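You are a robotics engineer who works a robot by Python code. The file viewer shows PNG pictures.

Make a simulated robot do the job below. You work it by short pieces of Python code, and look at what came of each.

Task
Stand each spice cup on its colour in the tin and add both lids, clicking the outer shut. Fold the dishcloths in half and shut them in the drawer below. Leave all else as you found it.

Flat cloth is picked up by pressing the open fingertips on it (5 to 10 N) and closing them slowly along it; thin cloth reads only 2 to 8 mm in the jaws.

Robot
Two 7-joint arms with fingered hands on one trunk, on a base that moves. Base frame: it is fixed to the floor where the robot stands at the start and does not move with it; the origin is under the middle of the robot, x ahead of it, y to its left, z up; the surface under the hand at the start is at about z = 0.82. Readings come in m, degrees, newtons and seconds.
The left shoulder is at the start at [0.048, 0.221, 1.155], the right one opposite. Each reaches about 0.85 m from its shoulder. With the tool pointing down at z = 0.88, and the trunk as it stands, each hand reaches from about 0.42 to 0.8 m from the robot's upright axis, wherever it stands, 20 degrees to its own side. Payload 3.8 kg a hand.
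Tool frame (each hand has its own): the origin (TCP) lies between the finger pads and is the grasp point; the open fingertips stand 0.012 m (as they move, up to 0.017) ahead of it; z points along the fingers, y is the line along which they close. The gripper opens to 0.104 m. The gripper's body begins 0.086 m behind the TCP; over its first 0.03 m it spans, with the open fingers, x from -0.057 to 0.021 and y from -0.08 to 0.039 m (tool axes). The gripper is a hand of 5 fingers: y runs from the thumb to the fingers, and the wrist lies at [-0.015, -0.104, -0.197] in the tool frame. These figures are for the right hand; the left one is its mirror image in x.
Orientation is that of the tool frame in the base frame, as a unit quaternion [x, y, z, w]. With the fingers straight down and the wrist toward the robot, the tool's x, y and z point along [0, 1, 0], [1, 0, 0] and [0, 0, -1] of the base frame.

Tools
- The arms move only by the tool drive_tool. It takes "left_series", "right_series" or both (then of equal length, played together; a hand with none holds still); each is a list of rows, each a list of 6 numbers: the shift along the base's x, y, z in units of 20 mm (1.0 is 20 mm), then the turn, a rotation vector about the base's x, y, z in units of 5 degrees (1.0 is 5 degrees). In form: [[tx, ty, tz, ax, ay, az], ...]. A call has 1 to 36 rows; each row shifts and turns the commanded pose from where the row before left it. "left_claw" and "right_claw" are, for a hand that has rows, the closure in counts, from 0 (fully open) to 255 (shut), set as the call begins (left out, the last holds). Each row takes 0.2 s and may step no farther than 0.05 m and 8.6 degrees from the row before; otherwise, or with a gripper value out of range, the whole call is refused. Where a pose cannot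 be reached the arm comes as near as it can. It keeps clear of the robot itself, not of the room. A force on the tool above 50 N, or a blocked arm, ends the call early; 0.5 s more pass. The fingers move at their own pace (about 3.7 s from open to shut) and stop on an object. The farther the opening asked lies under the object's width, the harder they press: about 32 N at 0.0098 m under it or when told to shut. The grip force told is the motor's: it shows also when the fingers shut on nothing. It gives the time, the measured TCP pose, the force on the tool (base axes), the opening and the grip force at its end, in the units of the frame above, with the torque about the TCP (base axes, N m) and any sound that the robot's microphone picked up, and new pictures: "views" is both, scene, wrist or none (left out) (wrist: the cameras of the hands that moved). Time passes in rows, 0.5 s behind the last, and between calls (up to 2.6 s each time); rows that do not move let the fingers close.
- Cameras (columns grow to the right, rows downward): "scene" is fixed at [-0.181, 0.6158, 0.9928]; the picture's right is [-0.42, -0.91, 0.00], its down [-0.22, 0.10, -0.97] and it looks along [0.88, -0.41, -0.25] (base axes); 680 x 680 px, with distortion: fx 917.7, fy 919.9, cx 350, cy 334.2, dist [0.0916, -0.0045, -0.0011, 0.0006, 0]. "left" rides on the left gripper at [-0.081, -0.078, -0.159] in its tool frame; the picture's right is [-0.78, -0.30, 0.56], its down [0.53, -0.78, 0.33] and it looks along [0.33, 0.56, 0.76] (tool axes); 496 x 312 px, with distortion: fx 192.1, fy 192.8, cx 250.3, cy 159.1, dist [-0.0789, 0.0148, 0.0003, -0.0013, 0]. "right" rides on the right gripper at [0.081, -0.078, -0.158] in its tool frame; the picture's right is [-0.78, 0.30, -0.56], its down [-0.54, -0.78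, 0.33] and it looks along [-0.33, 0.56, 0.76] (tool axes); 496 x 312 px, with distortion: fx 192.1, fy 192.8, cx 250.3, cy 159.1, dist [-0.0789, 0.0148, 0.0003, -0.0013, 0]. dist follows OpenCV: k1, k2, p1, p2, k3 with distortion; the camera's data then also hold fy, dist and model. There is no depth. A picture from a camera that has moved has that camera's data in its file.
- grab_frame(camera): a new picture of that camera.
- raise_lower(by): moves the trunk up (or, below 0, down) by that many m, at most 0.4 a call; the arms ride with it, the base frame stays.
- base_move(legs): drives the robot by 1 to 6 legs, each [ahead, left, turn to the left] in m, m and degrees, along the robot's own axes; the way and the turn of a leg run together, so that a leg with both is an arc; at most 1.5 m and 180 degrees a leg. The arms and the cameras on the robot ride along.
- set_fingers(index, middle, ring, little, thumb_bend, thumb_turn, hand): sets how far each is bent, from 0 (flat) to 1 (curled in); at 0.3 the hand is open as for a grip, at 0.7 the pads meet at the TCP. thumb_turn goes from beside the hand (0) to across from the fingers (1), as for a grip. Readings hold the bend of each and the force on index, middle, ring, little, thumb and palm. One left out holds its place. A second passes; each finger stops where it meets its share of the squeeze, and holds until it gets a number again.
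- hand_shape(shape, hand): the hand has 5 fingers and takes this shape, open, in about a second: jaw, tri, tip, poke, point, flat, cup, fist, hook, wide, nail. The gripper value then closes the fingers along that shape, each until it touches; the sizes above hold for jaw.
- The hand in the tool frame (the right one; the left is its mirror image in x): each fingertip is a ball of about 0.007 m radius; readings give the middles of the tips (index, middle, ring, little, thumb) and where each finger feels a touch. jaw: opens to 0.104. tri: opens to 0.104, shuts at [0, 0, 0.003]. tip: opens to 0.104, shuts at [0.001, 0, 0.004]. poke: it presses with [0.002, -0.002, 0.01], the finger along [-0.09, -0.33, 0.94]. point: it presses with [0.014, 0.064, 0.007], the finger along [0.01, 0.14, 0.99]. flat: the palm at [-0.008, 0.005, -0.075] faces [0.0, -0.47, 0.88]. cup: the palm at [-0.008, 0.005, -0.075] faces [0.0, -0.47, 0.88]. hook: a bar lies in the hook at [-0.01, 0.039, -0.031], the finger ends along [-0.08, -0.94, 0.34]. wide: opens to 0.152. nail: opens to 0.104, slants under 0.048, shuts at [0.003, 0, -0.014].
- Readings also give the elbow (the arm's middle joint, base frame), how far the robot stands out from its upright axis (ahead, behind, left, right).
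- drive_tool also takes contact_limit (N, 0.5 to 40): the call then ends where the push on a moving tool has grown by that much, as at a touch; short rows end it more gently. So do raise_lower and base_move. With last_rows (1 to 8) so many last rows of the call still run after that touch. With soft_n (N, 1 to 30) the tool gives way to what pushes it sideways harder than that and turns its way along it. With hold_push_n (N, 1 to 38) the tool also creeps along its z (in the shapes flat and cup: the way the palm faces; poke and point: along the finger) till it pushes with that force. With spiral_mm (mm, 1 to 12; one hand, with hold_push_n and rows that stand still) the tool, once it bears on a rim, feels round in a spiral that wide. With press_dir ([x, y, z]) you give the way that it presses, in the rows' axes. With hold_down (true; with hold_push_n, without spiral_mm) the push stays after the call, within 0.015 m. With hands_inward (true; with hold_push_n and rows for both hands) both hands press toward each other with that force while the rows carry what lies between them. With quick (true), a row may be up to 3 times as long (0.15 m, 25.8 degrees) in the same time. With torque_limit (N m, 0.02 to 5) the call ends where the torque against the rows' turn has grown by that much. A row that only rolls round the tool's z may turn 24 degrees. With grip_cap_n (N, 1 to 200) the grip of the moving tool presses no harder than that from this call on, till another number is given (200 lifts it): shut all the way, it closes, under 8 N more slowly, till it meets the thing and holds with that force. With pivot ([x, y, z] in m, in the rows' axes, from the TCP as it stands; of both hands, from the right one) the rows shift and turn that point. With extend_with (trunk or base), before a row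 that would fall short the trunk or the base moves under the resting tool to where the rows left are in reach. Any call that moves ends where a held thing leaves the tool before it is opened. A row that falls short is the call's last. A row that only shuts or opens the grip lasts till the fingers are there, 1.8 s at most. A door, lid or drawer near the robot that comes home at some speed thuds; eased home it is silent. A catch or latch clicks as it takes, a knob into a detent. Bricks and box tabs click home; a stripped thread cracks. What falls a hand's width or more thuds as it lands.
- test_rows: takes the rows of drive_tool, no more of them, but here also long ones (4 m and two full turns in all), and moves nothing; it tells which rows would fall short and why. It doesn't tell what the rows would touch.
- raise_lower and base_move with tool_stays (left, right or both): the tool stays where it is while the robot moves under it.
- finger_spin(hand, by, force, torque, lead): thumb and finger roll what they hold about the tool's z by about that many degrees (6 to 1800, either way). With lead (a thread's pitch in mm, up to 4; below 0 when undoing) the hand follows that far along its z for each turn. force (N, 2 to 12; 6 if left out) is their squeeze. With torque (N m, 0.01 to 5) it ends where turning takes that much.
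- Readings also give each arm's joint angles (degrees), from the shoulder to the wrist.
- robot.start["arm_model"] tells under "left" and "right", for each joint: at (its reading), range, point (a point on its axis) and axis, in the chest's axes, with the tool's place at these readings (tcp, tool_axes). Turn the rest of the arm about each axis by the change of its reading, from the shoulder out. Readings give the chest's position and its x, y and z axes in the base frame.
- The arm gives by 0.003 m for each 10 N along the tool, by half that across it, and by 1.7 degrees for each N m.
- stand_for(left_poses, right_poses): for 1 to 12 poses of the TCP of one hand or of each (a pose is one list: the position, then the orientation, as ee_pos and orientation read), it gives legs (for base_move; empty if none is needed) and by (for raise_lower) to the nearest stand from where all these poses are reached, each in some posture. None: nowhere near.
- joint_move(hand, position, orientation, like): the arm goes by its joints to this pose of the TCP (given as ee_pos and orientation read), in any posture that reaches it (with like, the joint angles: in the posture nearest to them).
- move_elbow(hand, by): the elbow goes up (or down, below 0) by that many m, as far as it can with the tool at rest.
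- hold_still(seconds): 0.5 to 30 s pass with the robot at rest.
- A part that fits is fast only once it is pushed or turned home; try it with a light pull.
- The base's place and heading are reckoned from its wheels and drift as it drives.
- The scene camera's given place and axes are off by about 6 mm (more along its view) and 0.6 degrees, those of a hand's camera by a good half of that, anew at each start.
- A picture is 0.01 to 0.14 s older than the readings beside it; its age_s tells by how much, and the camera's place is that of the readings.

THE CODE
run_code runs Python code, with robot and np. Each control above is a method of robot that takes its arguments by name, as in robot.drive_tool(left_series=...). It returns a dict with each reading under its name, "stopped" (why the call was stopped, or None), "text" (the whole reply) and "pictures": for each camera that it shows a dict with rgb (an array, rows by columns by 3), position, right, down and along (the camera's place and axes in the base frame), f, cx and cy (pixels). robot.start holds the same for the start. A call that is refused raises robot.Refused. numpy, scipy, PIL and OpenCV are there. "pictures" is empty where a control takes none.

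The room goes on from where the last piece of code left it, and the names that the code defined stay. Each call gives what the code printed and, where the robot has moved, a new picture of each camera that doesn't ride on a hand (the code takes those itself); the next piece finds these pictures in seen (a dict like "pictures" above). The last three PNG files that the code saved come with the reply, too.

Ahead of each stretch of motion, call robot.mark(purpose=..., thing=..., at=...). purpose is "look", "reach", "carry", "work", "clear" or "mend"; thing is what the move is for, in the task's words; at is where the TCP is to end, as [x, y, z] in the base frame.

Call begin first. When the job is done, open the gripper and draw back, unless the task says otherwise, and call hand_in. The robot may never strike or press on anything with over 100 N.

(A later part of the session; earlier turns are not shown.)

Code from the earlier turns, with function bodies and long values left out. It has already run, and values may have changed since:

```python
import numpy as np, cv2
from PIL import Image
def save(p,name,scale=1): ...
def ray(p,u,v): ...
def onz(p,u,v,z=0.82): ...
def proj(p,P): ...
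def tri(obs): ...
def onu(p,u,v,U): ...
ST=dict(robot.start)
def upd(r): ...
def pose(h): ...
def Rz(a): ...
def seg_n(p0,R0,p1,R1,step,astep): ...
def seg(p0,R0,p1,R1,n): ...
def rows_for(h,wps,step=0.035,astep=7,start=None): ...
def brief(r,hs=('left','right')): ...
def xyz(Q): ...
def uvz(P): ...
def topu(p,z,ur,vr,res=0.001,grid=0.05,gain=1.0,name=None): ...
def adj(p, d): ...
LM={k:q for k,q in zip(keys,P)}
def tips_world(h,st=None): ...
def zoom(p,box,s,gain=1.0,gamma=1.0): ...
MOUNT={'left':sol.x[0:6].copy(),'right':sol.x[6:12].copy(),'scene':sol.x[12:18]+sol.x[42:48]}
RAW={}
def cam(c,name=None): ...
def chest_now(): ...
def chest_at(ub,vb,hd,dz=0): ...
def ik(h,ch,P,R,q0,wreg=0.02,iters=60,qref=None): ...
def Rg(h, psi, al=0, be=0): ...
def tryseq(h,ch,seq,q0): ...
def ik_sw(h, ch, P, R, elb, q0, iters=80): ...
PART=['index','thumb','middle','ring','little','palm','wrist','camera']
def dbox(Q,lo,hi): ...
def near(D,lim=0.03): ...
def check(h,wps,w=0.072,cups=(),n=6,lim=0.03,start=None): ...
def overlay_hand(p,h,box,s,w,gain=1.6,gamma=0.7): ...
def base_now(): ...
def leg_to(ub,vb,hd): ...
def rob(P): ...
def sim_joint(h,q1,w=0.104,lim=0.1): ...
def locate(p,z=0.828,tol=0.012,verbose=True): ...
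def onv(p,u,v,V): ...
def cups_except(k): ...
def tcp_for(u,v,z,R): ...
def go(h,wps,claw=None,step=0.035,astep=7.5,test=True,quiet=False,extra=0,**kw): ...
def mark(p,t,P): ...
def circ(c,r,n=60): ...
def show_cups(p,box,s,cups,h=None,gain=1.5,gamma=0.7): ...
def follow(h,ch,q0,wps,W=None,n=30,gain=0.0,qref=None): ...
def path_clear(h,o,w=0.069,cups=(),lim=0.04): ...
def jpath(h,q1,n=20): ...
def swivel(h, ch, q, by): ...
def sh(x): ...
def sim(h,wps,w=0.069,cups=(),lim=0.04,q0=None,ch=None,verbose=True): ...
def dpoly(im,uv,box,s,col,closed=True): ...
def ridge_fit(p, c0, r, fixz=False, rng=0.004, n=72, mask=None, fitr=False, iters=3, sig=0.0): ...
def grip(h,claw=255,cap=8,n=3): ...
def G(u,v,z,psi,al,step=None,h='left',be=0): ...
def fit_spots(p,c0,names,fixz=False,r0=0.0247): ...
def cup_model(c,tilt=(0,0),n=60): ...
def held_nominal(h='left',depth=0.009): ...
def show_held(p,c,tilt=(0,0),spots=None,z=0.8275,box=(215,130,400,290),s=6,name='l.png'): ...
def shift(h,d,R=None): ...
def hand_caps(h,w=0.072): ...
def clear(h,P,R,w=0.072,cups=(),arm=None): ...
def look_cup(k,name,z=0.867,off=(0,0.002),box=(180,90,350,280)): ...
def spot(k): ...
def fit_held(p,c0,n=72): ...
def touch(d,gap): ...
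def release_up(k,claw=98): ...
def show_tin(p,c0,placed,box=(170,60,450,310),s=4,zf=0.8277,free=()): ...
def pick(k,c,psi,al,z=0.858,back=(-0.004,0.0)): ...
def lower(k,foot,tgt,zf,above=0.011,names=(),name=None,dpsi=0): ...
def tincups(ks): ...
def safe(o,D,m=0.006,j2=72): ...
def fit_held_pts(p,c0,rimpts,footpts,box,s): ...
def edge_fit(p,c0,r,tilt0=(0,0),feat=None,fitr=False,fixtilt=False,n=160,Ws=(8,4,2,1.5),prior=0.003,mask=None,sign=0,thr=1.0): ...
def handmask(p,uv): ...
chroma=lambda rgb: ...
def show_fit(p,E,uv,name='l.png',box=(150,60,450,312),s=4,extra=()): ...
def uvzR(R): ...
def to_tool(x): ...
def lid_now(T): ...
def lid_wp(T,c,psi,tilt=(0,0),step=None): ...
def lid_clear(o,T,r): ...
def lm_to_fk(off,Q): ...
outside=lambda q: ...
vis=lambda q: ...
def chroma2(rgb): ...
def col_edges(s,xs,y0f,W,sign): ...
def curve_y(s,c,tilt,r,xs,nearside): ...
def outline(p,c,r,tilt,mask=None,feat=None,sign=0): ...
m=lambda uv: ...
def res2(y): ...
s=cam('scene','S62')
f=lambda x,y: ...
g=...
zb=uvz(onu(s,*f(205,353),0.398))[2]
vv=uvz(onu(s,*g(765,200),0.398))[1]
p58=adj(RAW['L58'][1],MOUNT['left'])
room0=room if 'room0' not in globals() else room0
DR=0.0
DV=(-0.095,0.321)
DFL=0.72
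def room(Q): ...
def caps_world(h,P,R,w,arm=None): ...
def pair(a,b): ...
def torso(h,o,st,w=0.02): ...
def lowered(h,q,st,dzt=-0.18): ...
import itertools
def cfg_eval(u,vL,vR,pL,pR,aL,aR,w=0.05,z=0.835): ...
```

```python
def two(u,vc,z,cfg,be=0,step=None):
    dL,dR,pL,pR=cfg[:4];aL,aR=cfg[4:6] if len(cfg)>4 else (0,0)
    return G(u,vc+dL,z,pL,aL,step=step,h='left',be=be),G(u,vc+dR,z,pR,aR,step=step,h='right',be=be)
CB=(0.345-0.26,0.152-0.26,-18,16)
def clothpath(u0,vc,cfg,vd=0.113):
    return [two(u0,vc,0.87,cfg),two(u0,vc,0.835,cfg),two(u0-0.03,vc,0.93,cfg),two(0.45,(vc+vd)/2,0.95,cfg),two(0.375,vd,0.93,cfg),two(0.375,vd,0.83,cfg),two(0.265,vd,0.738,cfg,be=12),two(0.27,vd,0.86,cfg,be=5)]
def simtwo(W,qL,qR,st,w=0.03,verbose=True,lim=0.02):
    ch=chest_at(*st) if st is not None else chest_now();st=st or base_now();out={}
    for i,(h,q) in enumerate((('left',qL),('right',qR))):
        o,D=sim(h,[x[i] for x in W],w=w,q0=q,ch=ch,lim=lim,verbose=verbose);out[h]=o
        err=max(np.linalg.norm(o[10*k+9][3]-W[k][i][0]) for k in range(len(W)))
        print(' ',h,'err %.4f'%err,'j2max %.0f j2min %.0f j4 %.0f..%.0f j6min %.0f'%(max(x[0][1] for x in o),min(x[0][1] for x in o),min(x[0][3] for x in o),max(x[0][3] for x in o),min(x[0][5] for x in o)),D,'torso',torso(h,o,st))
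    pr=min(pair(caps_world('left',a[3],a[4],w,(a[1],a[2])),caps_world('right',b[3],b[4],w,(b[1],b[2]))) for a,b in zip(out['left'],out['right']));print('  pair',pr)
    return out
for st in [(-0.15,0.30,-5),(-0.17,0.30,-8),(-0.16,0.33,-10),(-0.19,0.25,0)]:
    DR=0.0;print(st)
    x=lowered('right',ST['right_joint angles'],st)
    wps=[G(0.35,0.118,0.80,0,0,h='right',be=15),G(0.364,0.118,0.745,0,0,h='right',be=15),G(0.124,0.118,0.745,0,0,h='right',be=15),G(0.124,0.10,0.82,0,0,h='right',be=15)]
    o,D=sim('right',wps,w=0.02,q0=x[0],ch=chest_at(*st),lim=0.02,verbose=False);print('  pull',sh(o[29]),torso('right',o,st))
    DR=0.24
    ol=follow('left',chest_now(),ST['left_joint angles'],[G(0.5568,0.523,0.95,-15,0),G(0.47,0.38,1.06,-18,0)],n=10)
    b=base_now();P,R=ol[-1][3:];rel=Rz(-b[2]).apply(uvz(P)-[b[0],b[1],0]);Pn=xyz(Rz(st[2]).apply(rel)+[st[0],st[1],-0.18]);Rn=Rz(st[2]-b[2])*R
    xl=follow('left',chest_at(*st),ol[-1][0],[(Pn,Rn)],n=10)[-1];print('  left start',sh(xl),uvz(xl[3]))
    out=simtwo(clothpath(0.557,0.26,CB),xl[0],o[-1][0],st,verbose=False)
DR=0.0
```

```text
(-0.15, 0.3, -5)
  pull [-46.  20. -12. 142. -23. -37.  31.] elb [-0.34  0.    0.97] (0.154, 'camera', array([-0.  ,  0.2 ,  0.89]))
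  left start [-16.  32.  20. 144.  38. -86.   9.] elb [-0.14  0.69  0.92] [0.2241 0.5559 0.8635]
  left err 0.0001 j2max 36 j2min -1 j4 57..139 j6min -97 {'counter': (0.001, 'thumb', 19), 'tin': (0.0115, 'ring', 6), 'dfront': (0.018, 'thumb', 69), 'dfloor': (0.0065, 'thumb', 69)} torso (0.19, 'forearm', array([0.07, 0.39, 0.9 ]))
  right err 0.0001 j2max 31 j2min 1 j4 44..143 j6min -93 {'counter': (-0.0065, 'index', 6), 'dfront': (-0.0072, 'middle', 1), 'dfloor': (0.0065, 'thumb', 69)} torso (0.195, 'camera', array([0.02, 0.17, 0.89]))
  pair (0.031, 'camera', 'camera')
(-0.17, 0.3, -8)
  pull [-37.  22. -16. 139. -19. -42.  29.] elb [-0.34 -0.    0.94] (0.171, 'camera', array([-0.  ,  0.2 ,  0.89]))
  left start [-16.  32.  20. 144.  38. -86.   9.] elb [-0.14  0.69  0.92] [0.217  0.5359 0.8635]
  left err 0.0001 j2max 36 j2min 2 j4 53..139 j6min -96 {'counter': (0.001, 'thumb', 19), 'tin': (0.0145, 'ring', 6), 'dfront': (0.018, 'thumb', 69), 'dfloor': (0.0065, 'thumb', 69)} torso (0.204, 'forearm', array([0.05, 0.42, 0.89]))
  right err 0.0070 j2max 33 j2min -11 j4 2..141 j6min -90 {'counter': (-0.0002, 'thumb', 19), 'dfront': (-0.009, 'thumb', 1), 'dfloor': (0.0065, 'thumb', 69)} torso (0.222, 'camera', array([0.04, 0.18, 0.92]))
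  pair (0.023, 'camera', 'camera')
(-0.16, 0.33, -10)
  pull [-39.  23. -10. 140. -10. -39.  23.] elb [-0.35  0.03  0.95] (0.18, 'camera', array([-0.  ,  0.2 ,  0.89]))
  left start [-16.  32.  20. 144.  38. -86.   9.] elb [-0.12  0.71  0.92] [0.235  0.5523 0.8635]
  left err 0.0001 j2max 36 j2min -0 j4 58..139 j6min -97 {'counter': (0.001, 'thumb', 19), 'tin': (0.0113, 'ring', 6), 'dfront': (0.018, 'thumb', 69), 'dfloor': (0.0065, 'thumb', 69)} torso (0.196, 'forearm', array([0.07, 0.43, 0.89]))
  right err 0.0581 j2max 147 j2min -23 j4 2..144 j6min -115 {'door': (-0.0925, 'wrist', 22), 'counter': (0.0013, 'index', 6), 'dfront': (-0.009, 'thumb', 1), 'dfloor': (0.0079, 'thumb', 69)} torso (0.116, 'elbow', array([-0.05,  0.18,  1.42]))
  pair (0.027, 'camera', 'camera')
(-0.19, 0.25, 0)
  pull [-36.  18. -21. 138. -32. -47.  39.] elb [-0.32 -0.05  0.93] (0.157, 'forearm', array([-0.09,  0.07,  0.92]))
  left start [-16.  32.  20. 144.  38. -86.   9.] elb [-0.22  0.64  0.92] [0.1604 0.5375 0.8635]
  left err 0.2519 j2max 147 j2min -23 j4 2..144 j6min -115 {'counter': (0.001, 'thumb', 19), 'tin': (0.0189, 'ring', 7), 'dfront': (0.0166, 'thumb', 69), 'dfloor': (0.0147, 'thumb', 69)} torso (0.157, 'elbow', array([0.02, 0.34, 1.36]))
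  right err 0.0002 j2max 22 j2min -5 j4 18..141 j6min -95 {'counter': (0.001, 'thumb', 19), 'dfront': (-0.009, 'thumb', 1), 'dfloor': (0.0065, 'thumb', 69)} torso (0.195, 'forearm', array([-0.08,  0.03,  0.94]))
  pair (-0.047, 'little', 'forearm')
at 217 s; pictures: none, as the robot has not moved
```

```python
LRET=[G(0.5568,0.523,0.95,-15,0),G(0.50,0.42,1.0,-18,0),G(0.485,0.33,1.03,-18,0)]
ol,D=sim('left',LRET,w=0.05,lim=0.06);print(torso('left',ol,base_now()))
print(min(pair(caps_world('left',a[3],a[4],0.05,(a[1],a[2])),caps_world('right',*pose('right'),0.104)) for a in ol))
for st in [(-0.13,0.31,0),(-0.13,0.33,-3),(-0.14,0.30,0),(-0.14,0.34,0)]:
    DR=0.0;print(st)
    x=lowered('right',ST['right_joint angles'],st);print('  right start',uvz(x[3]))
    wps=[G(0.35,0.105,0.80,0,-12,h='right',be=15),G(0.364,0.105,0.745,0,-12,h='right',be=15),G(0.124,0.105,0.745,0,-12,h='right',be=12),G(0.124,0.10,0.83,0,-12,h='right',be=12),G(0.35,0.13,0.89,10,0,h='right',be=0)]
    o,D=sim('right',wps,w=0.02,q0=x[0],ch=chest_at(*st),lim=0.02,verbose=False);print('  pull',sh(o[29]),sh(o[39]),torso('right',o,st))
    DR=0.24
    b=base_now();P,R=ol[-1][3:];rel=Rz(-b[2]).apply(uvz(P)-[b[0],b[1],0]);Pn=xyz(Rz(st[2]).apply(rel)+[st[0],st[1],-0.18]);Rn=Rz(st[2]-b[2])*R
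    xl=follow('left',chest_at(*st),ol[-1][0],[(Pn,Rn)],n=10)[-1];print('  left start',sh(xl),uvz(xl[3]))
    out=simtwo(clothpath(0.557,0.26,CB),xl[0],o[-1][0],st,verbose=False)
DR=0.0
```

```text
wp 0 [-12.  35.  20. 105.  46. -66. -14.] elb [0.13 0.56 1.11] err 0.0001
  wp 1 [-18.  31.  16. 129.  38. -75.  -0.] elb [0.1  0.54 1.1 ] err 0.0001
  wp 2 [-10.  29.   1. 137.  25. -85.  12.] elb [0.13 0.52 1.08] err 0.0001
   {'shelf': (0.0224, 'palm', 29), 'tin': (0.004, 'thumb', 0), 'tinknob': (0.0132, 'index', 0)}
(0.286, 'elbow', array([0.13, 0.52, 1.08]))
(0.177, 'camera', 'camera')
(-0.13, 0.31, 0)
  right start [0.2458 0.1886 0.869 ]
  pull [-59.  15.   6. 144.  14. -27.  13.] elb [-0.33  0.01  1.01] [-66.  14.  16. 144.  21. -34.  13.] elb [-0.35  0.01  1.05] (0.182, 'camera', array([0.01, 0.16, 0.91]))
  left start [-10.  29.   3. 144.  25. -85.  13.] elb [-0.13  0.68  0.9 ] [0.2419 0.535  0.854 ]
  left err 0.0001 j2max 29 j2min -9 j4 55..138 j6min -97 {'counter': (0.001, 'thumb', 19), 'tin': (0.0104, 'ring', 6), 'dfront': (0.018, 'thumb', 69), 'dfloor': (0.0065, 'thumb', 69)} torso (0.161, 'forearm', array([0.05, 0.42, 0.89]))
  right err 0.0001 j2max 34 j2min 12 j4 64..135 j6min -94 {'counter': (0.001, 'thumb', 19), 'dfront': (0.0174, 'thumb', 69), 'dfloor': (0.0065, 'thumb', 69)} torso (0.264, 'elbow', array([-0.2 , -0.02,  0.91]))
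  pair (0.031, 'camera', 'camera')
(-0.13, 0.33, -3)
  right start [0.2389 0.1891 0.869 ]
  pull [-56.  18.   8. 142.  22. -29.   8.] elb [-0.34  0.03  1.  ] [-66.  18.  20. 144.  28. -36.  11.] elb [-0.36  0.02  1.05] (0.197, 'camera', array([0.01, 0.16, 0.91]))
  left start [-10.  29.   3. 144.  25. -85.  13.] elb [-0.11  0.69  0.9 ] [0.2532 0.5353 0.854 ]
  left err 0.0001 j2max 29 j2min -9 j4 58..138 j6min -97 {'counter': (0.001, 'thumb', 19), 'tin': (0.0097, 'ring', 6), 'dfront': (0.018, 'thumb', 69), 'dfloor': (0.0065, 'thumb', 69)} torso (0.161, 'forearm', array([0.06, 0.42, 0.89]))
  right err 0.0001 j2max 38 j2min 12 j4 59..131 j6min -91 {'counter': (0.001, 'thumb', 19), 'dfront': (0.0174, 'thumb', 69), 'dfloor': (0.0065, 'thumb', 69)} torso (0.293, 'elbow', array([-0.2 , -0.03,  0.92]))
  pair (0.031, 'camera', 'camera')
(-0.14, 0.3, 0)
  right start [0.2358 0.1786 0.869 ]
  pull [-56.  15.   4. 143.  10. -29.  15.] elb [-0.33  0.    1.  ] [-66.  16.  13. 144.  16. -36.  17.] elb [-0.35 -0.    1.05] (0.181, 'camera', array([0.01, 0.16, 0.91]))
  left start [-10.  29.   3. 144.  25. -85.  13.] elb [-0.14  0.67  0.9 ] [0.2319 0.525  0.854 ]
  left err 0.0001 j2max 29 j2min -8 j4 52..138 j6min -96 {'counter': (0.001, 'thumb', 19), 'tin': (0.0128, 'ring', 6), 'dfront': (0.018, 'thumb', 69), 'dfloor': (0.0065, 'thumb', 69)} torso (0.168, 'forearm', array([0.05, 0.42, 0.89]))
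  right err 0.0001 j2max 32 j2min 10 j4 59..134 j6min -94 {'counter': (0.001, 'thumb', 19), 'dfront': (0.0174, 'thumb', 69), 'dfloor': (0.0065, 'thumb', 69)} torso (0.264, 'elbow', array([-0.2 , -0.03,  0.9 ]))
  pair (0.031, 'camera', 'camera')
(-0.14, 0.34, 0)
  right start [0.2358 0.2186 0.869 ]
  pull [-57.  16.  12. 142.  26. -28.   5.] elb [-0.33  0.03  1.01] [-66.  16.  25. 144.  33. -35.   8.] elb [-0.35  0.03  1.05] (0.211, 'camera', array([0.01, 0.16, 0.91]))
  left start [-10.  29.   3. 144.  25. -85.  13.] elb [-0.14  0.71  0.9 ] [0.2319 0.565  0.854 ]
  left err 0.0001 j2max 28 j2min -13 j4 46..138 j6min -94 {'counter': (0.001, 'thumb', 19), 'tin': (0.0084, 'ring', 6), 'dfront': (0.018, 'thumb', 69), 'dfloor': (0.0065, 'thumb', 69)} torso (0.16, 'forearm', array([0.05, 0.42, 0.89]))
  right err 0.0001 j2max 43 j2min 16 j4 60..130 j6min -89 {'counter': (0.001, 'thumb', 19), 'dfront': (0.0174, 'thumb', 69), 'dfloor': (0.0065, 'thumb', 69)} torso (0.299, 'elbow', array([-0.2 , -0.03,  0.92]))
  pair (0.031, 'camera', 'camera')
at 217 s; pictures: none, as the robot has not moved
```

```python
LRET=[G(0.5568,0.5229,0.9,-15,0),G(0.5568,0.5229,0.94,-15,0,step=0.02),G(0.525,0.47,0.985,-17,0),G(0.495,0.39,1.01,-18,0)]
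ol,D=sim('left',LRET[1:],w=0.05,lim=0.06)
mark('clear','outer lid',LRET[-1][0])
rows=[[0,0,-0.06,0,0,0]]*2+[[0.]*6]*3+rows_for('left',LRET[1:],0.035,7.5)
print(robot.test_rows(left_series=rows)['text'][:100])
r=upd(robot.drive_tool(left_series=rows,left_claw=132));brief(r,('left',));print(uvz(r['left_ee_pos']))
p=cam('left','L63');save(p,'L63.png',2)
```

```text
wp 0 [-12.  35.  19. 104.  46. -65. -15.] elb [0.13 0.55 1.1 ] err 0.0001
  wp 1 [-16.  33.  20. 120.  43. -72.  -7.] elb [0.11 0.55 1.1 ] err 0.0001
  wp 2 [-16.  31.  12. 132.  34. -78.   4.] elb [0.11 0.54 1.09] err 0.0001
   {'shelf': (0.0376, 'wrist', 23), 'tin': (0.003, 'thumb', 0), 'tinknob': (0.0132, 'index', 0)}
every row is in reach
left fingertips at the last pose, as now bent (base frame): [[0.383, 0.5, 1.01
t 219.7 stopped None
left [0.3689, 0.5095, 1.0136] [0.721, 0.693, 0.003, 0.002] F [0.1, 0.0, -0.3] T [-0.01, -0.02, -0.01] w 0.0511 gf 0.0 ff [0.0, 0.0, 0.0, 0.0, 0.0, 0.0] j [-16.1, 30.5, 11.4, 132.5, 33.4, -77.8, 3.8] elb [-0.043, 0.545, 1.0929]
left joints allow a turn about the tool's z of: [210.0, -110.0] | stops so far: 1
[0.495  0.3881 1.0136]
at 220 s; pictures: scene, L63.png
```

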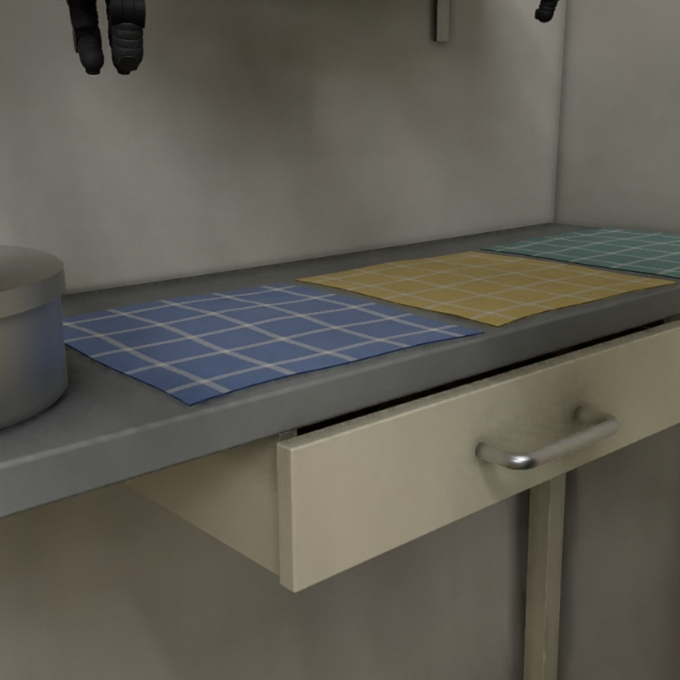

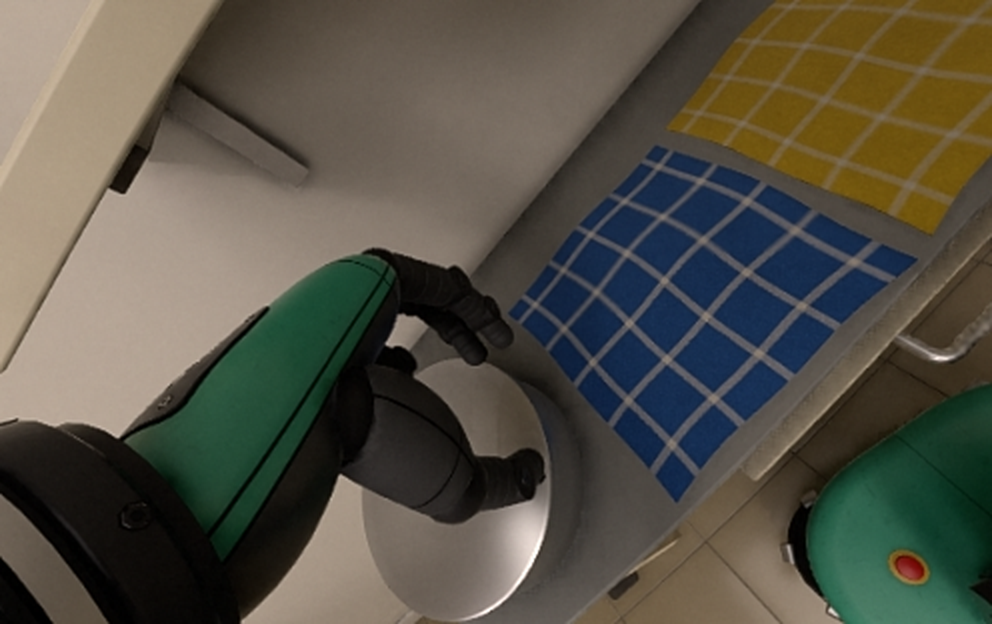

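```python
st=(-0.24,0.16,0);DR=0.0
x=lowered('right',ST['right_joint angles'],st);print('right start',sh(x),uvz(x[3]))
wps=[G(0.345,0.112,0.80,0,0,h='right',be=18),G(0.364,0.112,0.745,0,0,h='right',be=18),G(0.11,0.112,0.745,0,0,h='right',be=18),G(0.105,0.11,0.83,0,0,h='right',be=15)]
o,D=sim('right',wps,w=0.02,q0=x[0],ch=chest_at(*st),lim=0.02);print(torso('right',o,st))
mark('reach','drawer',wps[1][0])
leg=leg_to(*st);print(leg)
r=upd(robot.base_move(legs=[leg]));print(r['stopped'],base_now())
if r['stopped'] is None:
    r=upd(robot.raise_lower(by=-0.18));brief(r);print(base_now(),ST['chest position'],ST['chest axes'],ST['stands out'])
    print(uvz(pose('left')[0]),uvz(pose('right')[0]))
    pl=cam('left','L64');pr=cam('right','R64');save(pl,'L64.png',2);save(pr,'R64.png',2)
```

```text
right start [  4.  22. -17. 143.  16. -93.  13.] elb [-0.19 -0.16  0.88] [0.1351 0.0382 0.8692]
  wp 0 [ 22.   3. -28.  98. -18. -61.  33.] elb [-0.09 -0.06  0.88] err 0.0001
  wp 1 [ 24.   2. -28.  86. -20. -52.  37.] elb [-0.09 -0.06  0.88] err 0.0001
  wp 2 [-20.  14. -38. 128. -45. -57.  48.] elb [-0.31 -0.11  0.89] err 0.0000
  wp 3 [-16.  10. -40. 141. -38. -73.  34.] elb [-0.29 -0.09  0.88] err 0.0000
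   {'dfront': (0.0088, 'index', 19)}
(0.12, 'forearm', array([-0.14,  0.03,  0.9 ]))
[-0.322749560712383, -0.027356537321824914, 8.6]
None (np.float64(-0.2431731607871025), np.float64(0.15472124570597923), 0.3000000000000007)
t 225.2 stopped None
left [0.0005, 0.4633, 0.8363] [0.666, 0.746, 0.003, 0.002] F [-0.2, -0.3, -0.1] T [0.05, -0.04, 0.02] w 0.0511 gf 0.1 ff [0.0, 0.0, 0.0, 0.1, 0.0, 0.1] j [-19.2, 35.6, 16.7, 139.8, 37.0, -74.7, 8.3] elb [-0.4189, 0.4579, 0.9319]
right [0.1156, 0.0736, 0.8705] [0.452, 0.892, 0.002, 0.0] F [-0.7, -0.5, -0.5] T [0.07, -0.11, -0.01] w 0.104 gf 0.0 ff [0.0, 0.0, 0.0, 0.0, 0.1, 0.0] j [6.0, 26.9, -18.8, 143.5, 18.5, -92.7, 17.9] elb [-0.1149, -0.228, 0.8871]
stops so far: 1
(np.float64(-0.24295334471233312), np.float64(0.15476224440440967), 0.3000000000000007) [-0.2692, 0.0867, 1.1572] [[0.9511, 0.2779, -0.1348], [-0.2804, 0.9599, 0.0], [0.1294, 0.0378, 0.9909]] [0.44, 0.38, 0.47, 0.41]
[0.1282 0.4452 0.8363] [0.1314 0.0389 0.8705]
at 225 s; pictures: scene, L64.png, R64.png
```

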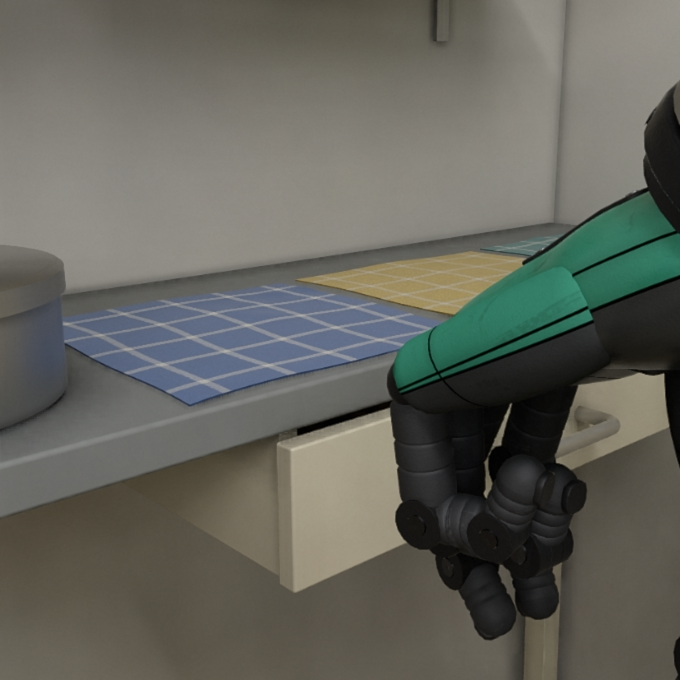

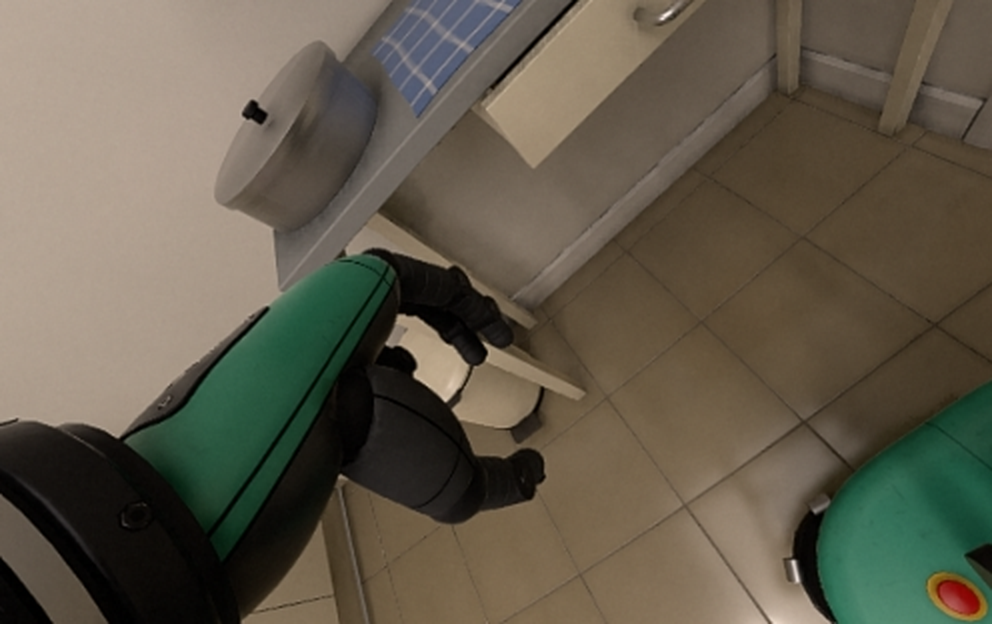

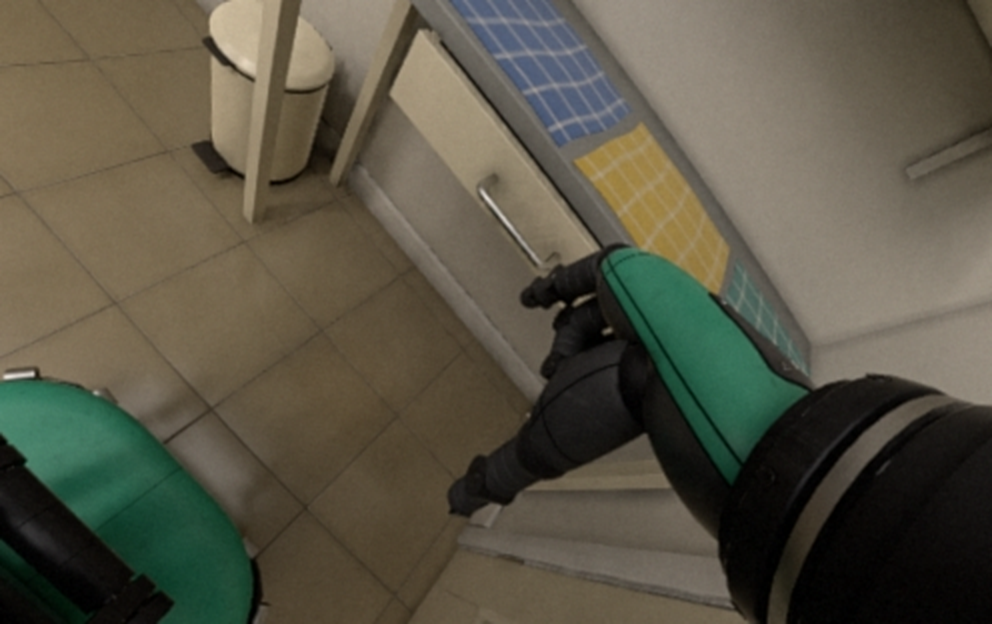

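```python
try: print(locate(pr))
except Exception as e: print(e)
box=(180,10,330,160);im=zoom(pr,box,6,1.6,0.8)
H=np.array([[0.398,0.172,0.7515],[0.362,0.172,0.7515],[0.362,0.054,0.7515],[0.398,0.054,0.7515]])
dpoly(im,proj(pr,xyz(H)),box,6,(0,255,0));dpoly(im,proj(pr,xyz(np.array([[0.398,0.341,0.705],[0.398,0.341,0.796],[0.398,0.1,0.796],[0.398,0.1,0.705]]))),box,6,(0,255,255))
Image.fromarray(im).save('a.png')
for al,v in((-10,0.108),(0,0.112)):
    wps=[G(0.335,v,0.80,0,al,h='right',be=18),G(0.364,v,0.745,0,al,h='right',be=18),G(0.11,v,0.745,0,al,h='right',be=15),G(0.105,v,0.83,0,al,h='right',be=12)]
    o,D=sim('right',wps,w=0.02,lim=0.02);print(torso('right',o,base_now()))
    print(robot.test_rows(right_series=rows_for('right',wps,0.045,8))['text'])
o,D=sim('left',[G(0.26,0.37,0.94,-18,0)],w=0.05)
```

```text
2 centre [ 0.4848 -0.0808  0.8279] offset [ -0.0131   0.0041   0.0062 -14.1283] rms px 2.2202613004531455e-12
(array([ -0.0131,   0.0041,   0.0062, -14.1283]), array([ 0.4848, -0.0808,  0.8279]))
  wp 0 [ 19.   6. -26. 102. -10. -58.  36.] elb [-0.11 -0.08  0.87] err 0.0000
  wp 1 [ 22.   5. -26.  88. -11. -47.  38.] elb [-0.09 -0.07  0.88] err 0.0000
  wp 2 [-22.  15. -32. 131. -31. -52.  47.] elb [-0.31 -0.12  0.89] err 0.0000
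  wp 3 [-17.  12. -34. 144. -25. -71.  37.] elb [-0.29 -0.11  0.88] err 0.0000
   {'dfront': (0.0088, 'index', 19)}
(0.139, 'forearm', array([-0.13,  0.  ,  0.9 ]))
every row is in reach
right fingertips at the last pose, as now bent (base frame): [[0.126, 0.145, 0.842], [0.062, 0.112, 0.875], [0.062, 0.094, 0.88], [0.063, 0.082, 0.884], [0.014, 0.118, 0.818]]
  wp 0 [ 23.   7. -32. 100. -17. -64.  37.] elb [-0.09 -0.08  0.88] err 0.0000
  wp 1 [ 26.   5. -32.  86. -19. -53.  41.] elb [-0.08 -0.07  0.88] err 0.0000
  wp 2 [-13.  18. -42. 128. -40. -64.  50.] elb [-0.28 -0.13  0.88] err 0.0000
  wp 3 [ -9.  13. -43. 140. -34. -81.  37.] elb [-0.26 -0.11  0.87] err 0.0000
   {'dfront': (0.0088, 'index', 19)}
(0.133, 'forearm', array([-0.12,  0.02,  0.9 ]))
every row is in reach
right fingertips at the last pose, as now bent (base frame): [[0.124, 0.152, 0.843], [0.059, 0.124, 0.878], [0.059, 0.107, 0.885], [0.059, 0.096, 0.892], [0.013, 0.12, 0.818]]
  wp 0 [ 33.  37. -12. 120.  43. -93.  13.] elb [-0.07  0.55  0.95] err 0.0000
   {}
at 225 s; pictures: scene, a.png
```

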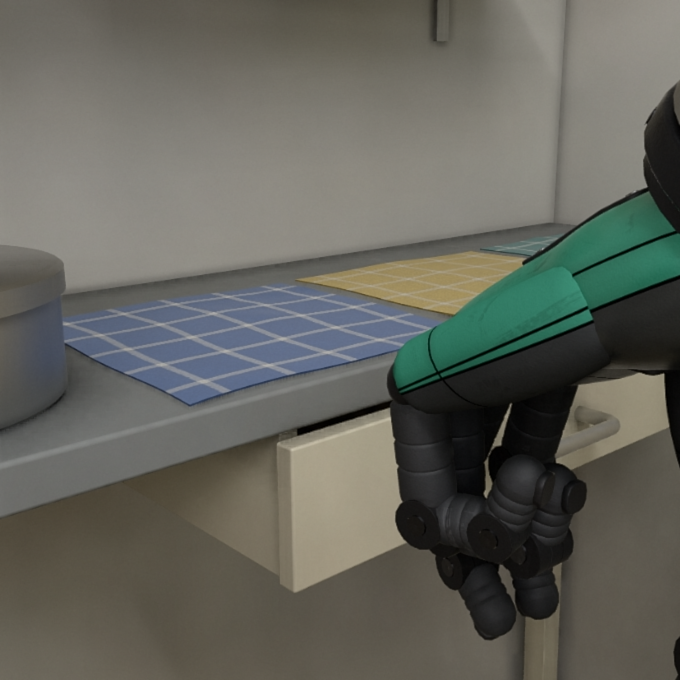

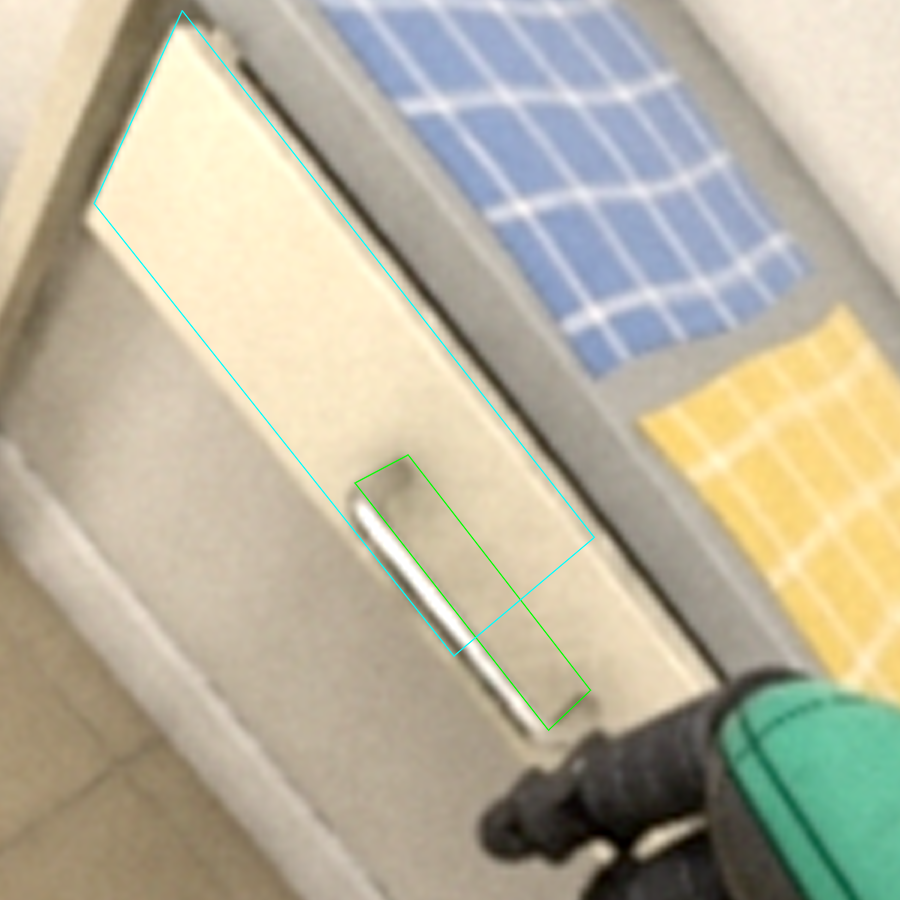

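```python
def go2(WL,WR,clawL=None,clawR=None,step=0.035,astep=7.5,extra=0,test=True,quiet=False,**kw):
    # paired waypoints: both hands take the same number of rows for each leg
    (pl_,Rl),(pr_,Rr_)=pose('left'),pose('right');A=[];B=[]
    for a,b in zip(WL,WR):
        sp=a[2] if len(a)>2 else (b[2] if len(b)>2 else step)
        n=max(seg_n(pl_,Rl,a[0],a[1],sp,astep),seg_n(pr_,Rr_,b[0],b[1],sp,astep))
        A+=seg(pl_,Rl,np.array(a[0]),a[1],n);B+=seg(pr_,Rr_,np.array(b[0]),b[1],n);pl_,Rl,pr_,Rr_=np.array(a[0]),a[1],np.array(b[0]),b[1]
    A+=[[0.]*6]*extra;B+=[[0.]*6]*extra
    if test:
        t=robot.test_rows(left_series=A,right_series=B)['text']
        if not t.startswith('every row'): print('TEST:',t);raise RuntimeError('not in reach')
        if test=='only': print('test ok',len(A));return
    a={'left_series':A,'right_series':B}
    if clawL is not None:a['left_claw']=int(clawL)
    if clawR is not None:a['right_claw']=int(clawR)
    r=upd(robot.drive_tool(**a,**kw))
    if not quiet:
        brief(r)
        for h,W in(('left',WL),('right',WR)):print(h,'uvz',uvz(r[h+'_ee_pos']),'elbow',uvz(r[h+'_elbow']),'err',uvz(np.array(r[h+'_ee_pos'])-W[-1][0])*1000)
    return r
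pre=G(0.335,0.106,0.795,0,-5,h='right',be=18)
mark('reach','drawer',pre[0])
r=upd(robot.hand_shape(shape='tri',hand='right'))
r=go2([G(0.26,0.37,0.94,-18,0)],[pre],clawR=181,step=0.024)
pl=cam('left','L65');pr=cam('right','R65');save(pl,'L65.png',2);save(pr,'R65.png',2);print(ST['right_fingertips'])
```

```text
t 228.7 stopped None
left [0.147, 0.4272, 0.9438] [0.719, 0.695, 0.001, -0.002] F [-0.1, 0.0, -0.2] T [0.01, -0.04, 0.0] w 0.051 gf 0.0 ff [0.1, 0.1, 0.1, 0.1, 0.0, 0.0] j [33.4, 36.5, -12.3, 120.1, 42.4, -93.3, 12.9] elb [-0.2162, 0.5081, 0.9489]
right [0.2915, 0.1941, 0.798] [0.598, 0.784, 0.153, 0.062] F [-0.5, -0.2, 0.0] T [0.01, -0.04, 0.0] w 0.0287 gf 0.2 ff [0.0, 0.1, 0.1, 0.0, 0.0, 0.0] j [24.1, 12.5, -34.1, 101.0, -11.7, -60.9, 43.7] elb [-0.0549, -0.13, 0.881]
left joints allow a turn about the tool's z of: [190.0, -50.0] | right joints allow a turn about the tool's z of: [50.0, -220.0] | stops so far: 1
left uvz [0.2591 0.3701 0.9438] elbow [-0.0678  0.548   0.9489] err [-0.9423  0.1323 -0.2   ]
right uvz [0.3337 0.1062 0.798 ] elbow [-0.0886 -0.1098  0.881 ] err [-0.0549  0.5642 -0.7897]
[[0.0083, 0.0223, 0.0042], [-0.0086, 0.022, 0.0033], [-0.0255, -0.0064, -0.0553], [-0.037, -0.0075, -0.0609], [-0.0001, -0.0227, 0.0029]]
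at 229 s; pictures: scene, L65.png, R65.png
```

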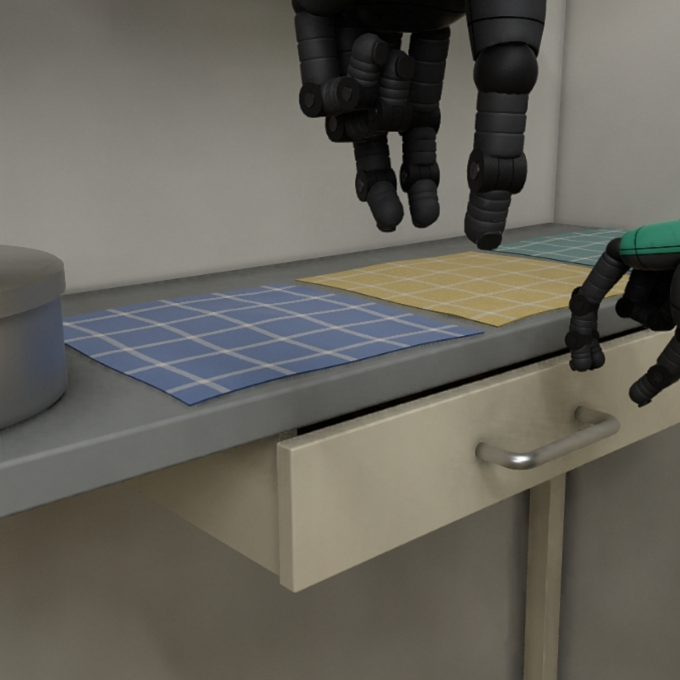

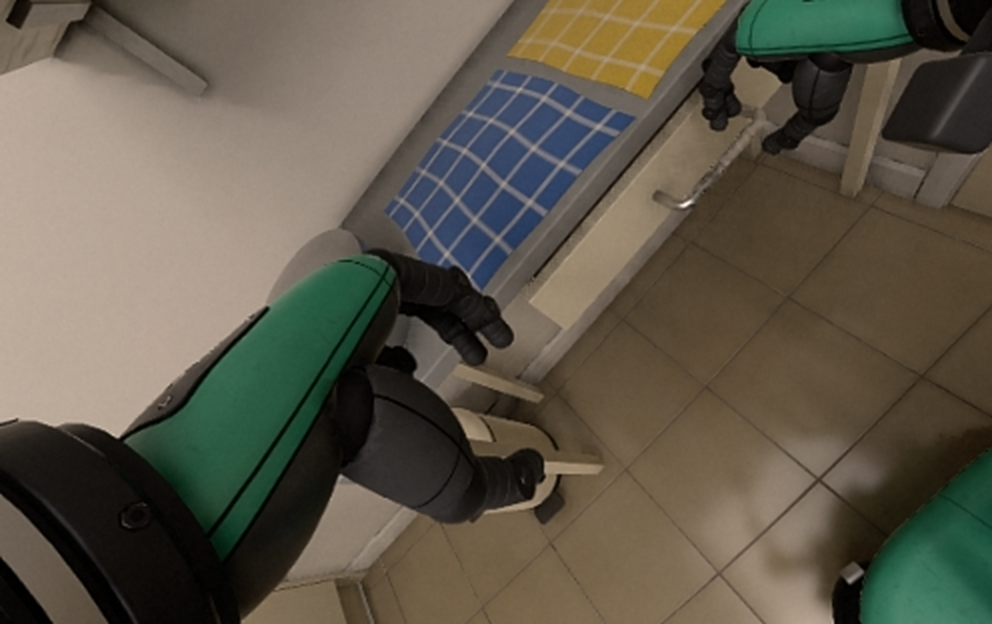

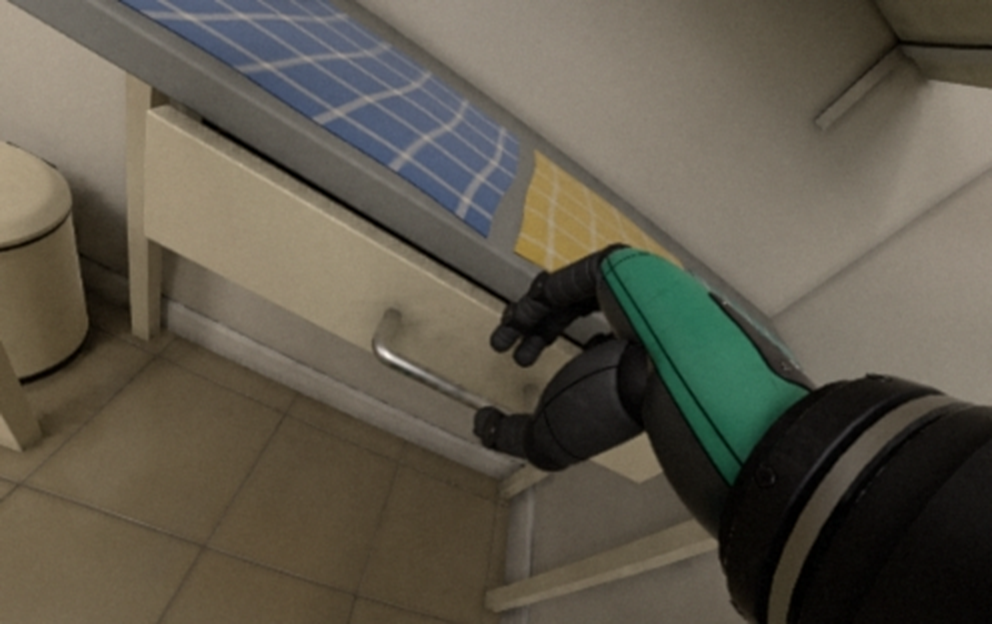

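```python
s=cam('scene','S65')
def ov(p,box,sc,name,gain=1.6):
    im=zoom(p,box,sc,gain,0.8)
    dpoly(im,proj(p,xyz(H)),box,sc,(0,255,0));dpoly(im,proj(p,xyz(np.array([[0.398,0.341,0.705],[0.398,0.341,0.796],[0.398,-0.115,0.796],[0.398,-0.115,0.705]]))),box,sc,(0,255,255))
    for t in proj(p,tips_world('right')[[0,1,4]]):cv2.circle(im,(int((t[0]-box[0])*sc),int((t[1]-box[1])*sc)),4,(255,0,0),-1)
    Image.fromarray(im).save(name)
ov(pr,(160,120,290,240),7,'a.png');ov(pl,(300,30,410,120),9,'b.png');ov(s,(460,320,680,490),5,'c.png')
print(locate(pl))
```

```text
31 centre [0.5535 0.1957 0.8281] offset [-0.0028  0.0032  0.0025 -0.3179] rms px 0.14486063081774733
(array([-0.0028,  0.0032,  0.0025, -0.3179]), array([0.5535, 0.1957, 0.8281]))
at 229 s; pictures: a.png, b.png, c.png
```

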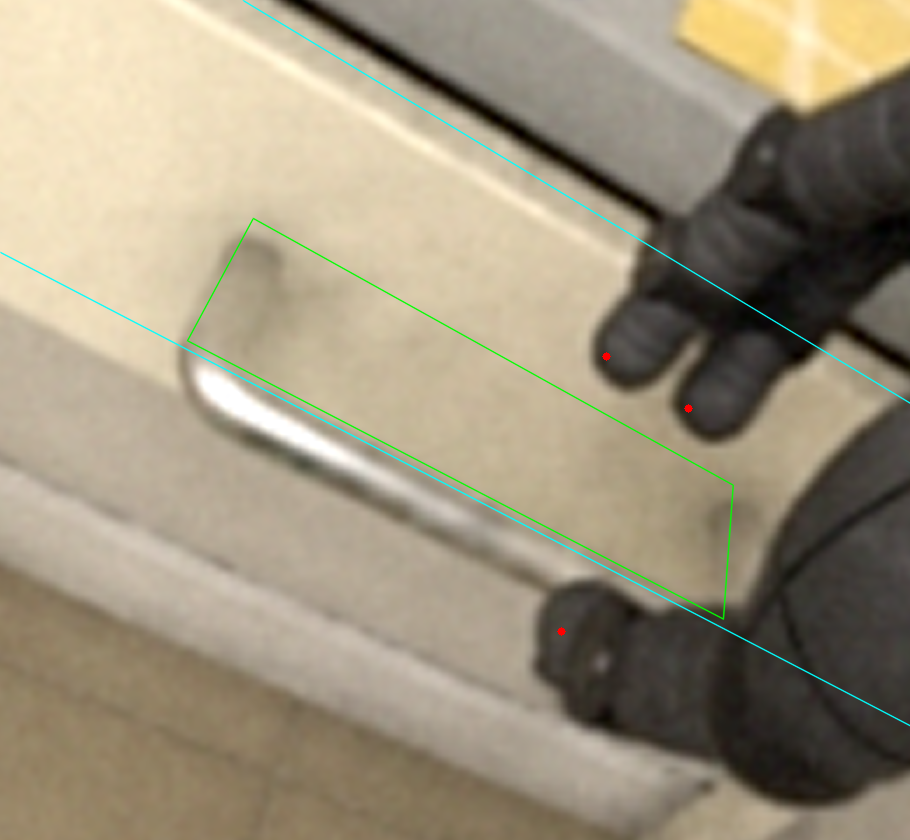

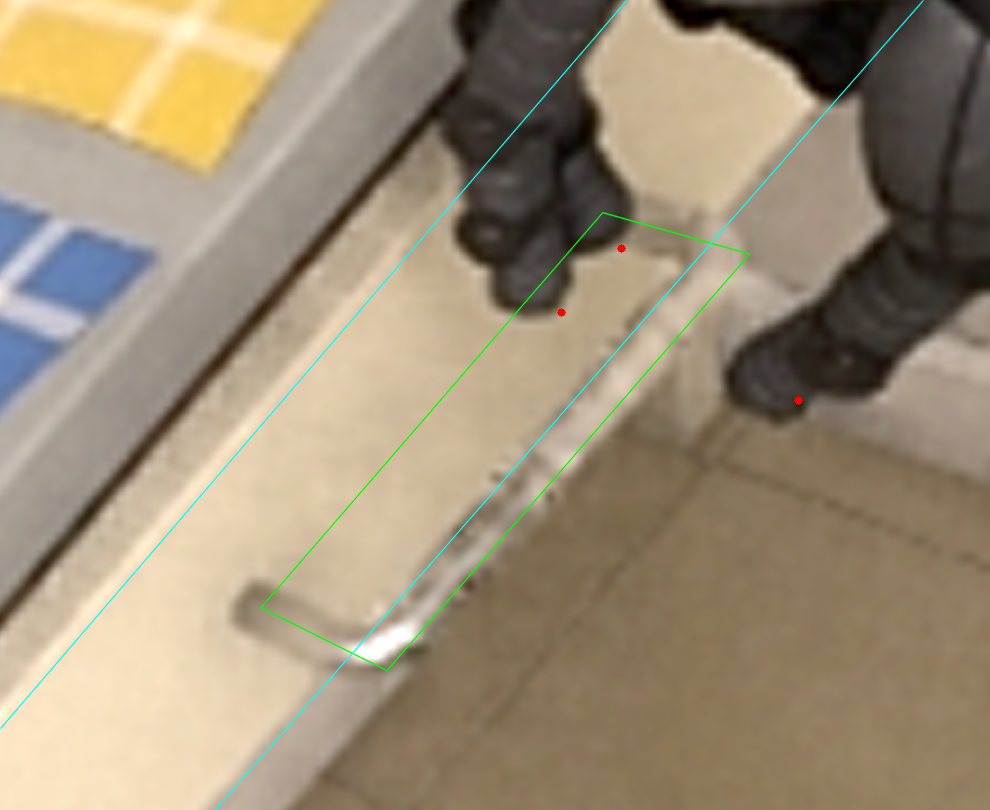

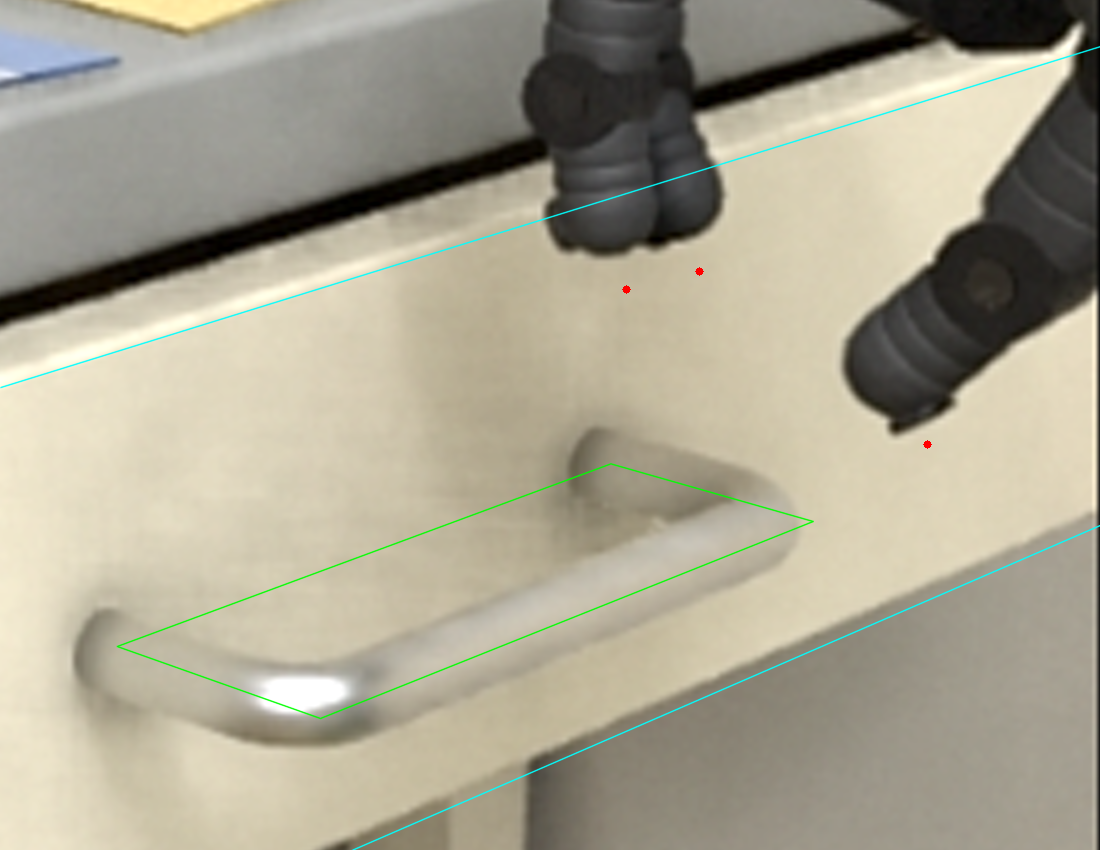

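```python
fs=lambda x,y:(460+x/5,320+y/5);fl=lambda x,y:(300+x/9,30+y/9);fr=lambda x,y:(160+x/7,120+y/7)
T=uvz(tips_world('right'))
for nm,i,a,b,c in(('index',0,(606,205),(532,282),(633,350)),('middle',1,(675,192),(592,212),(713,402)),('thumb',4,(895,365),(765,380),(578,622))):
    X,e=tri([(s,*fs(*a)),(pl,*fl(*b))]);print(nm,uvz(X),'FK',T[i],'d',(uvz(X)-T[i])*1000,np.round(e,4))
X,e=tri([(s,*fs(113,650)),(pl,*fl(250,605))]);print('foot L',uvz(X),e)
X,e=tri([(s,*fs(603,463)),(pl,*fl(625,215))]);print('foot R',uvz(X),e)
def line_uz(obs):
    A=[];b=[]
    for p,x,y in obs:
        d=uvz(ray(p,x,y));o=uvz(p['position']);n=np.array([d[2],-d[0]]);n/=np.linalg.norm(n);A.append(n);b.append(n@o[[0,2]])
    x=np.linalg.lstsq(np.array(A),np.array(b),rcond=None)[0];return x,np.array(A)@x-b
print('bar scene+left',line_uz([(s,*fs(560,610)),(pl,*fl(560,445))]))
print('bar right ray', [uvz(onz(pr,*fr(400,482),z)) for z in(0.74,0.745,0.75)])
print('tips by right cam', [uvz(onz(pr,*fr(*c),T[i][2]))-T[i] for i,c in((0,(633,350)),(1,(713,402)),(4,(578,622)))])
```

```text
index [0.357  0.1191 0.8149] FK [0.3562 0.1143 0.8017] d [ 0.8404  4.8132 13.114 ] [0. 0.]
middle [0.3584 0.1006 0.8129] FK [0.3556 0.0974 0.8011] d [ 2.7503  3.1802 11.8747] [0. 0.]
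thumb [0.3148 0.1134 0.8003] FK [0.3131 0.1069 0.7881] d [ 1.67    6.4966 12.2113] [0. 0.]
foot L [0.4    0.1719 0.7508] [0.001068050933242175, 0.0010680509332423485]
foot R [0.3958 0.0541 0.7513] [0.002953282018934599, 0.0029532820189344944]
bar scene+left (array([0.3673, 0.7499]), array([0., 0.]))
bar right ray [array([0.3654, 0.1235, 0.74  ]), array([0.3611, 0.125 , 0.745 ]), array([0.3569, 0.1264, 0.75  ])]
tips by right cam [array([ 0.0047, -0.0046,  0.    ]), array([ 0.0047, -0.0048,  0.    ]), array([ 0.003 , -0.0024,  0.    ])]
at 229 s; pictures: none, as the robot has not moved
```

```python
P,R=pose('right')
w1=shift('right',[0.019,0.002,-0.035]);w2=shift('right',[0.0245,0.002,-0.055]);w3=shift('right',[0.0255,0.002,-0.069])
mark('reach','drawer',w3[0])
r=go('right',[w1+(0.018,),w2+(0.01,),w3+(0.007,)],contact_limit=4)
s=cam('scene','S66');pl=cam('left','L66')
Image.fromarray(zoom(s,(460,320,680,520),5,1.6,0.8)).save('c.png');Image.fromarray(zoom(pl,(300,30,410,120),9,1.6,0.8)).save('b.png')
```

```text
t 232.1 stopped stopped in row 8 (right hand): the force on the tool changed by as much as was asked; the commanded pose now lies on the row's line, as far along as the tool got
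right [0.3141, 0.202, 0.7422] [0.598, 0.784, 0.153, 0.063] F [-1.7, -0.8, 0.0] T [0.06, -0.14, -0.01] w 0.0285 gf 0.0 ff [0.0, 1.3, 0.1, 0.0, 0.0, 0.0] j [27.2, 12.4, -37.6, 87.9, -13.9, -51.1, 50.0] elb [-0.042, -0.1241, 0.8869]
right joints allow a turn about the tool's z of: [60.0, -140.0] | stops so far: 1 | stopped in row 8 (right hand): the force on the tool changed by as much as was asked; the commanded pose now lies on the row's line, as far along as the tool got
uvz [0.3576 0.1076 0.7422] elbow [-0.0746 -0.1077  0.8869] err [-1.3609 -1.0513 13.2   ]
at 232 s; pictures: scene, c.png, b.png
```

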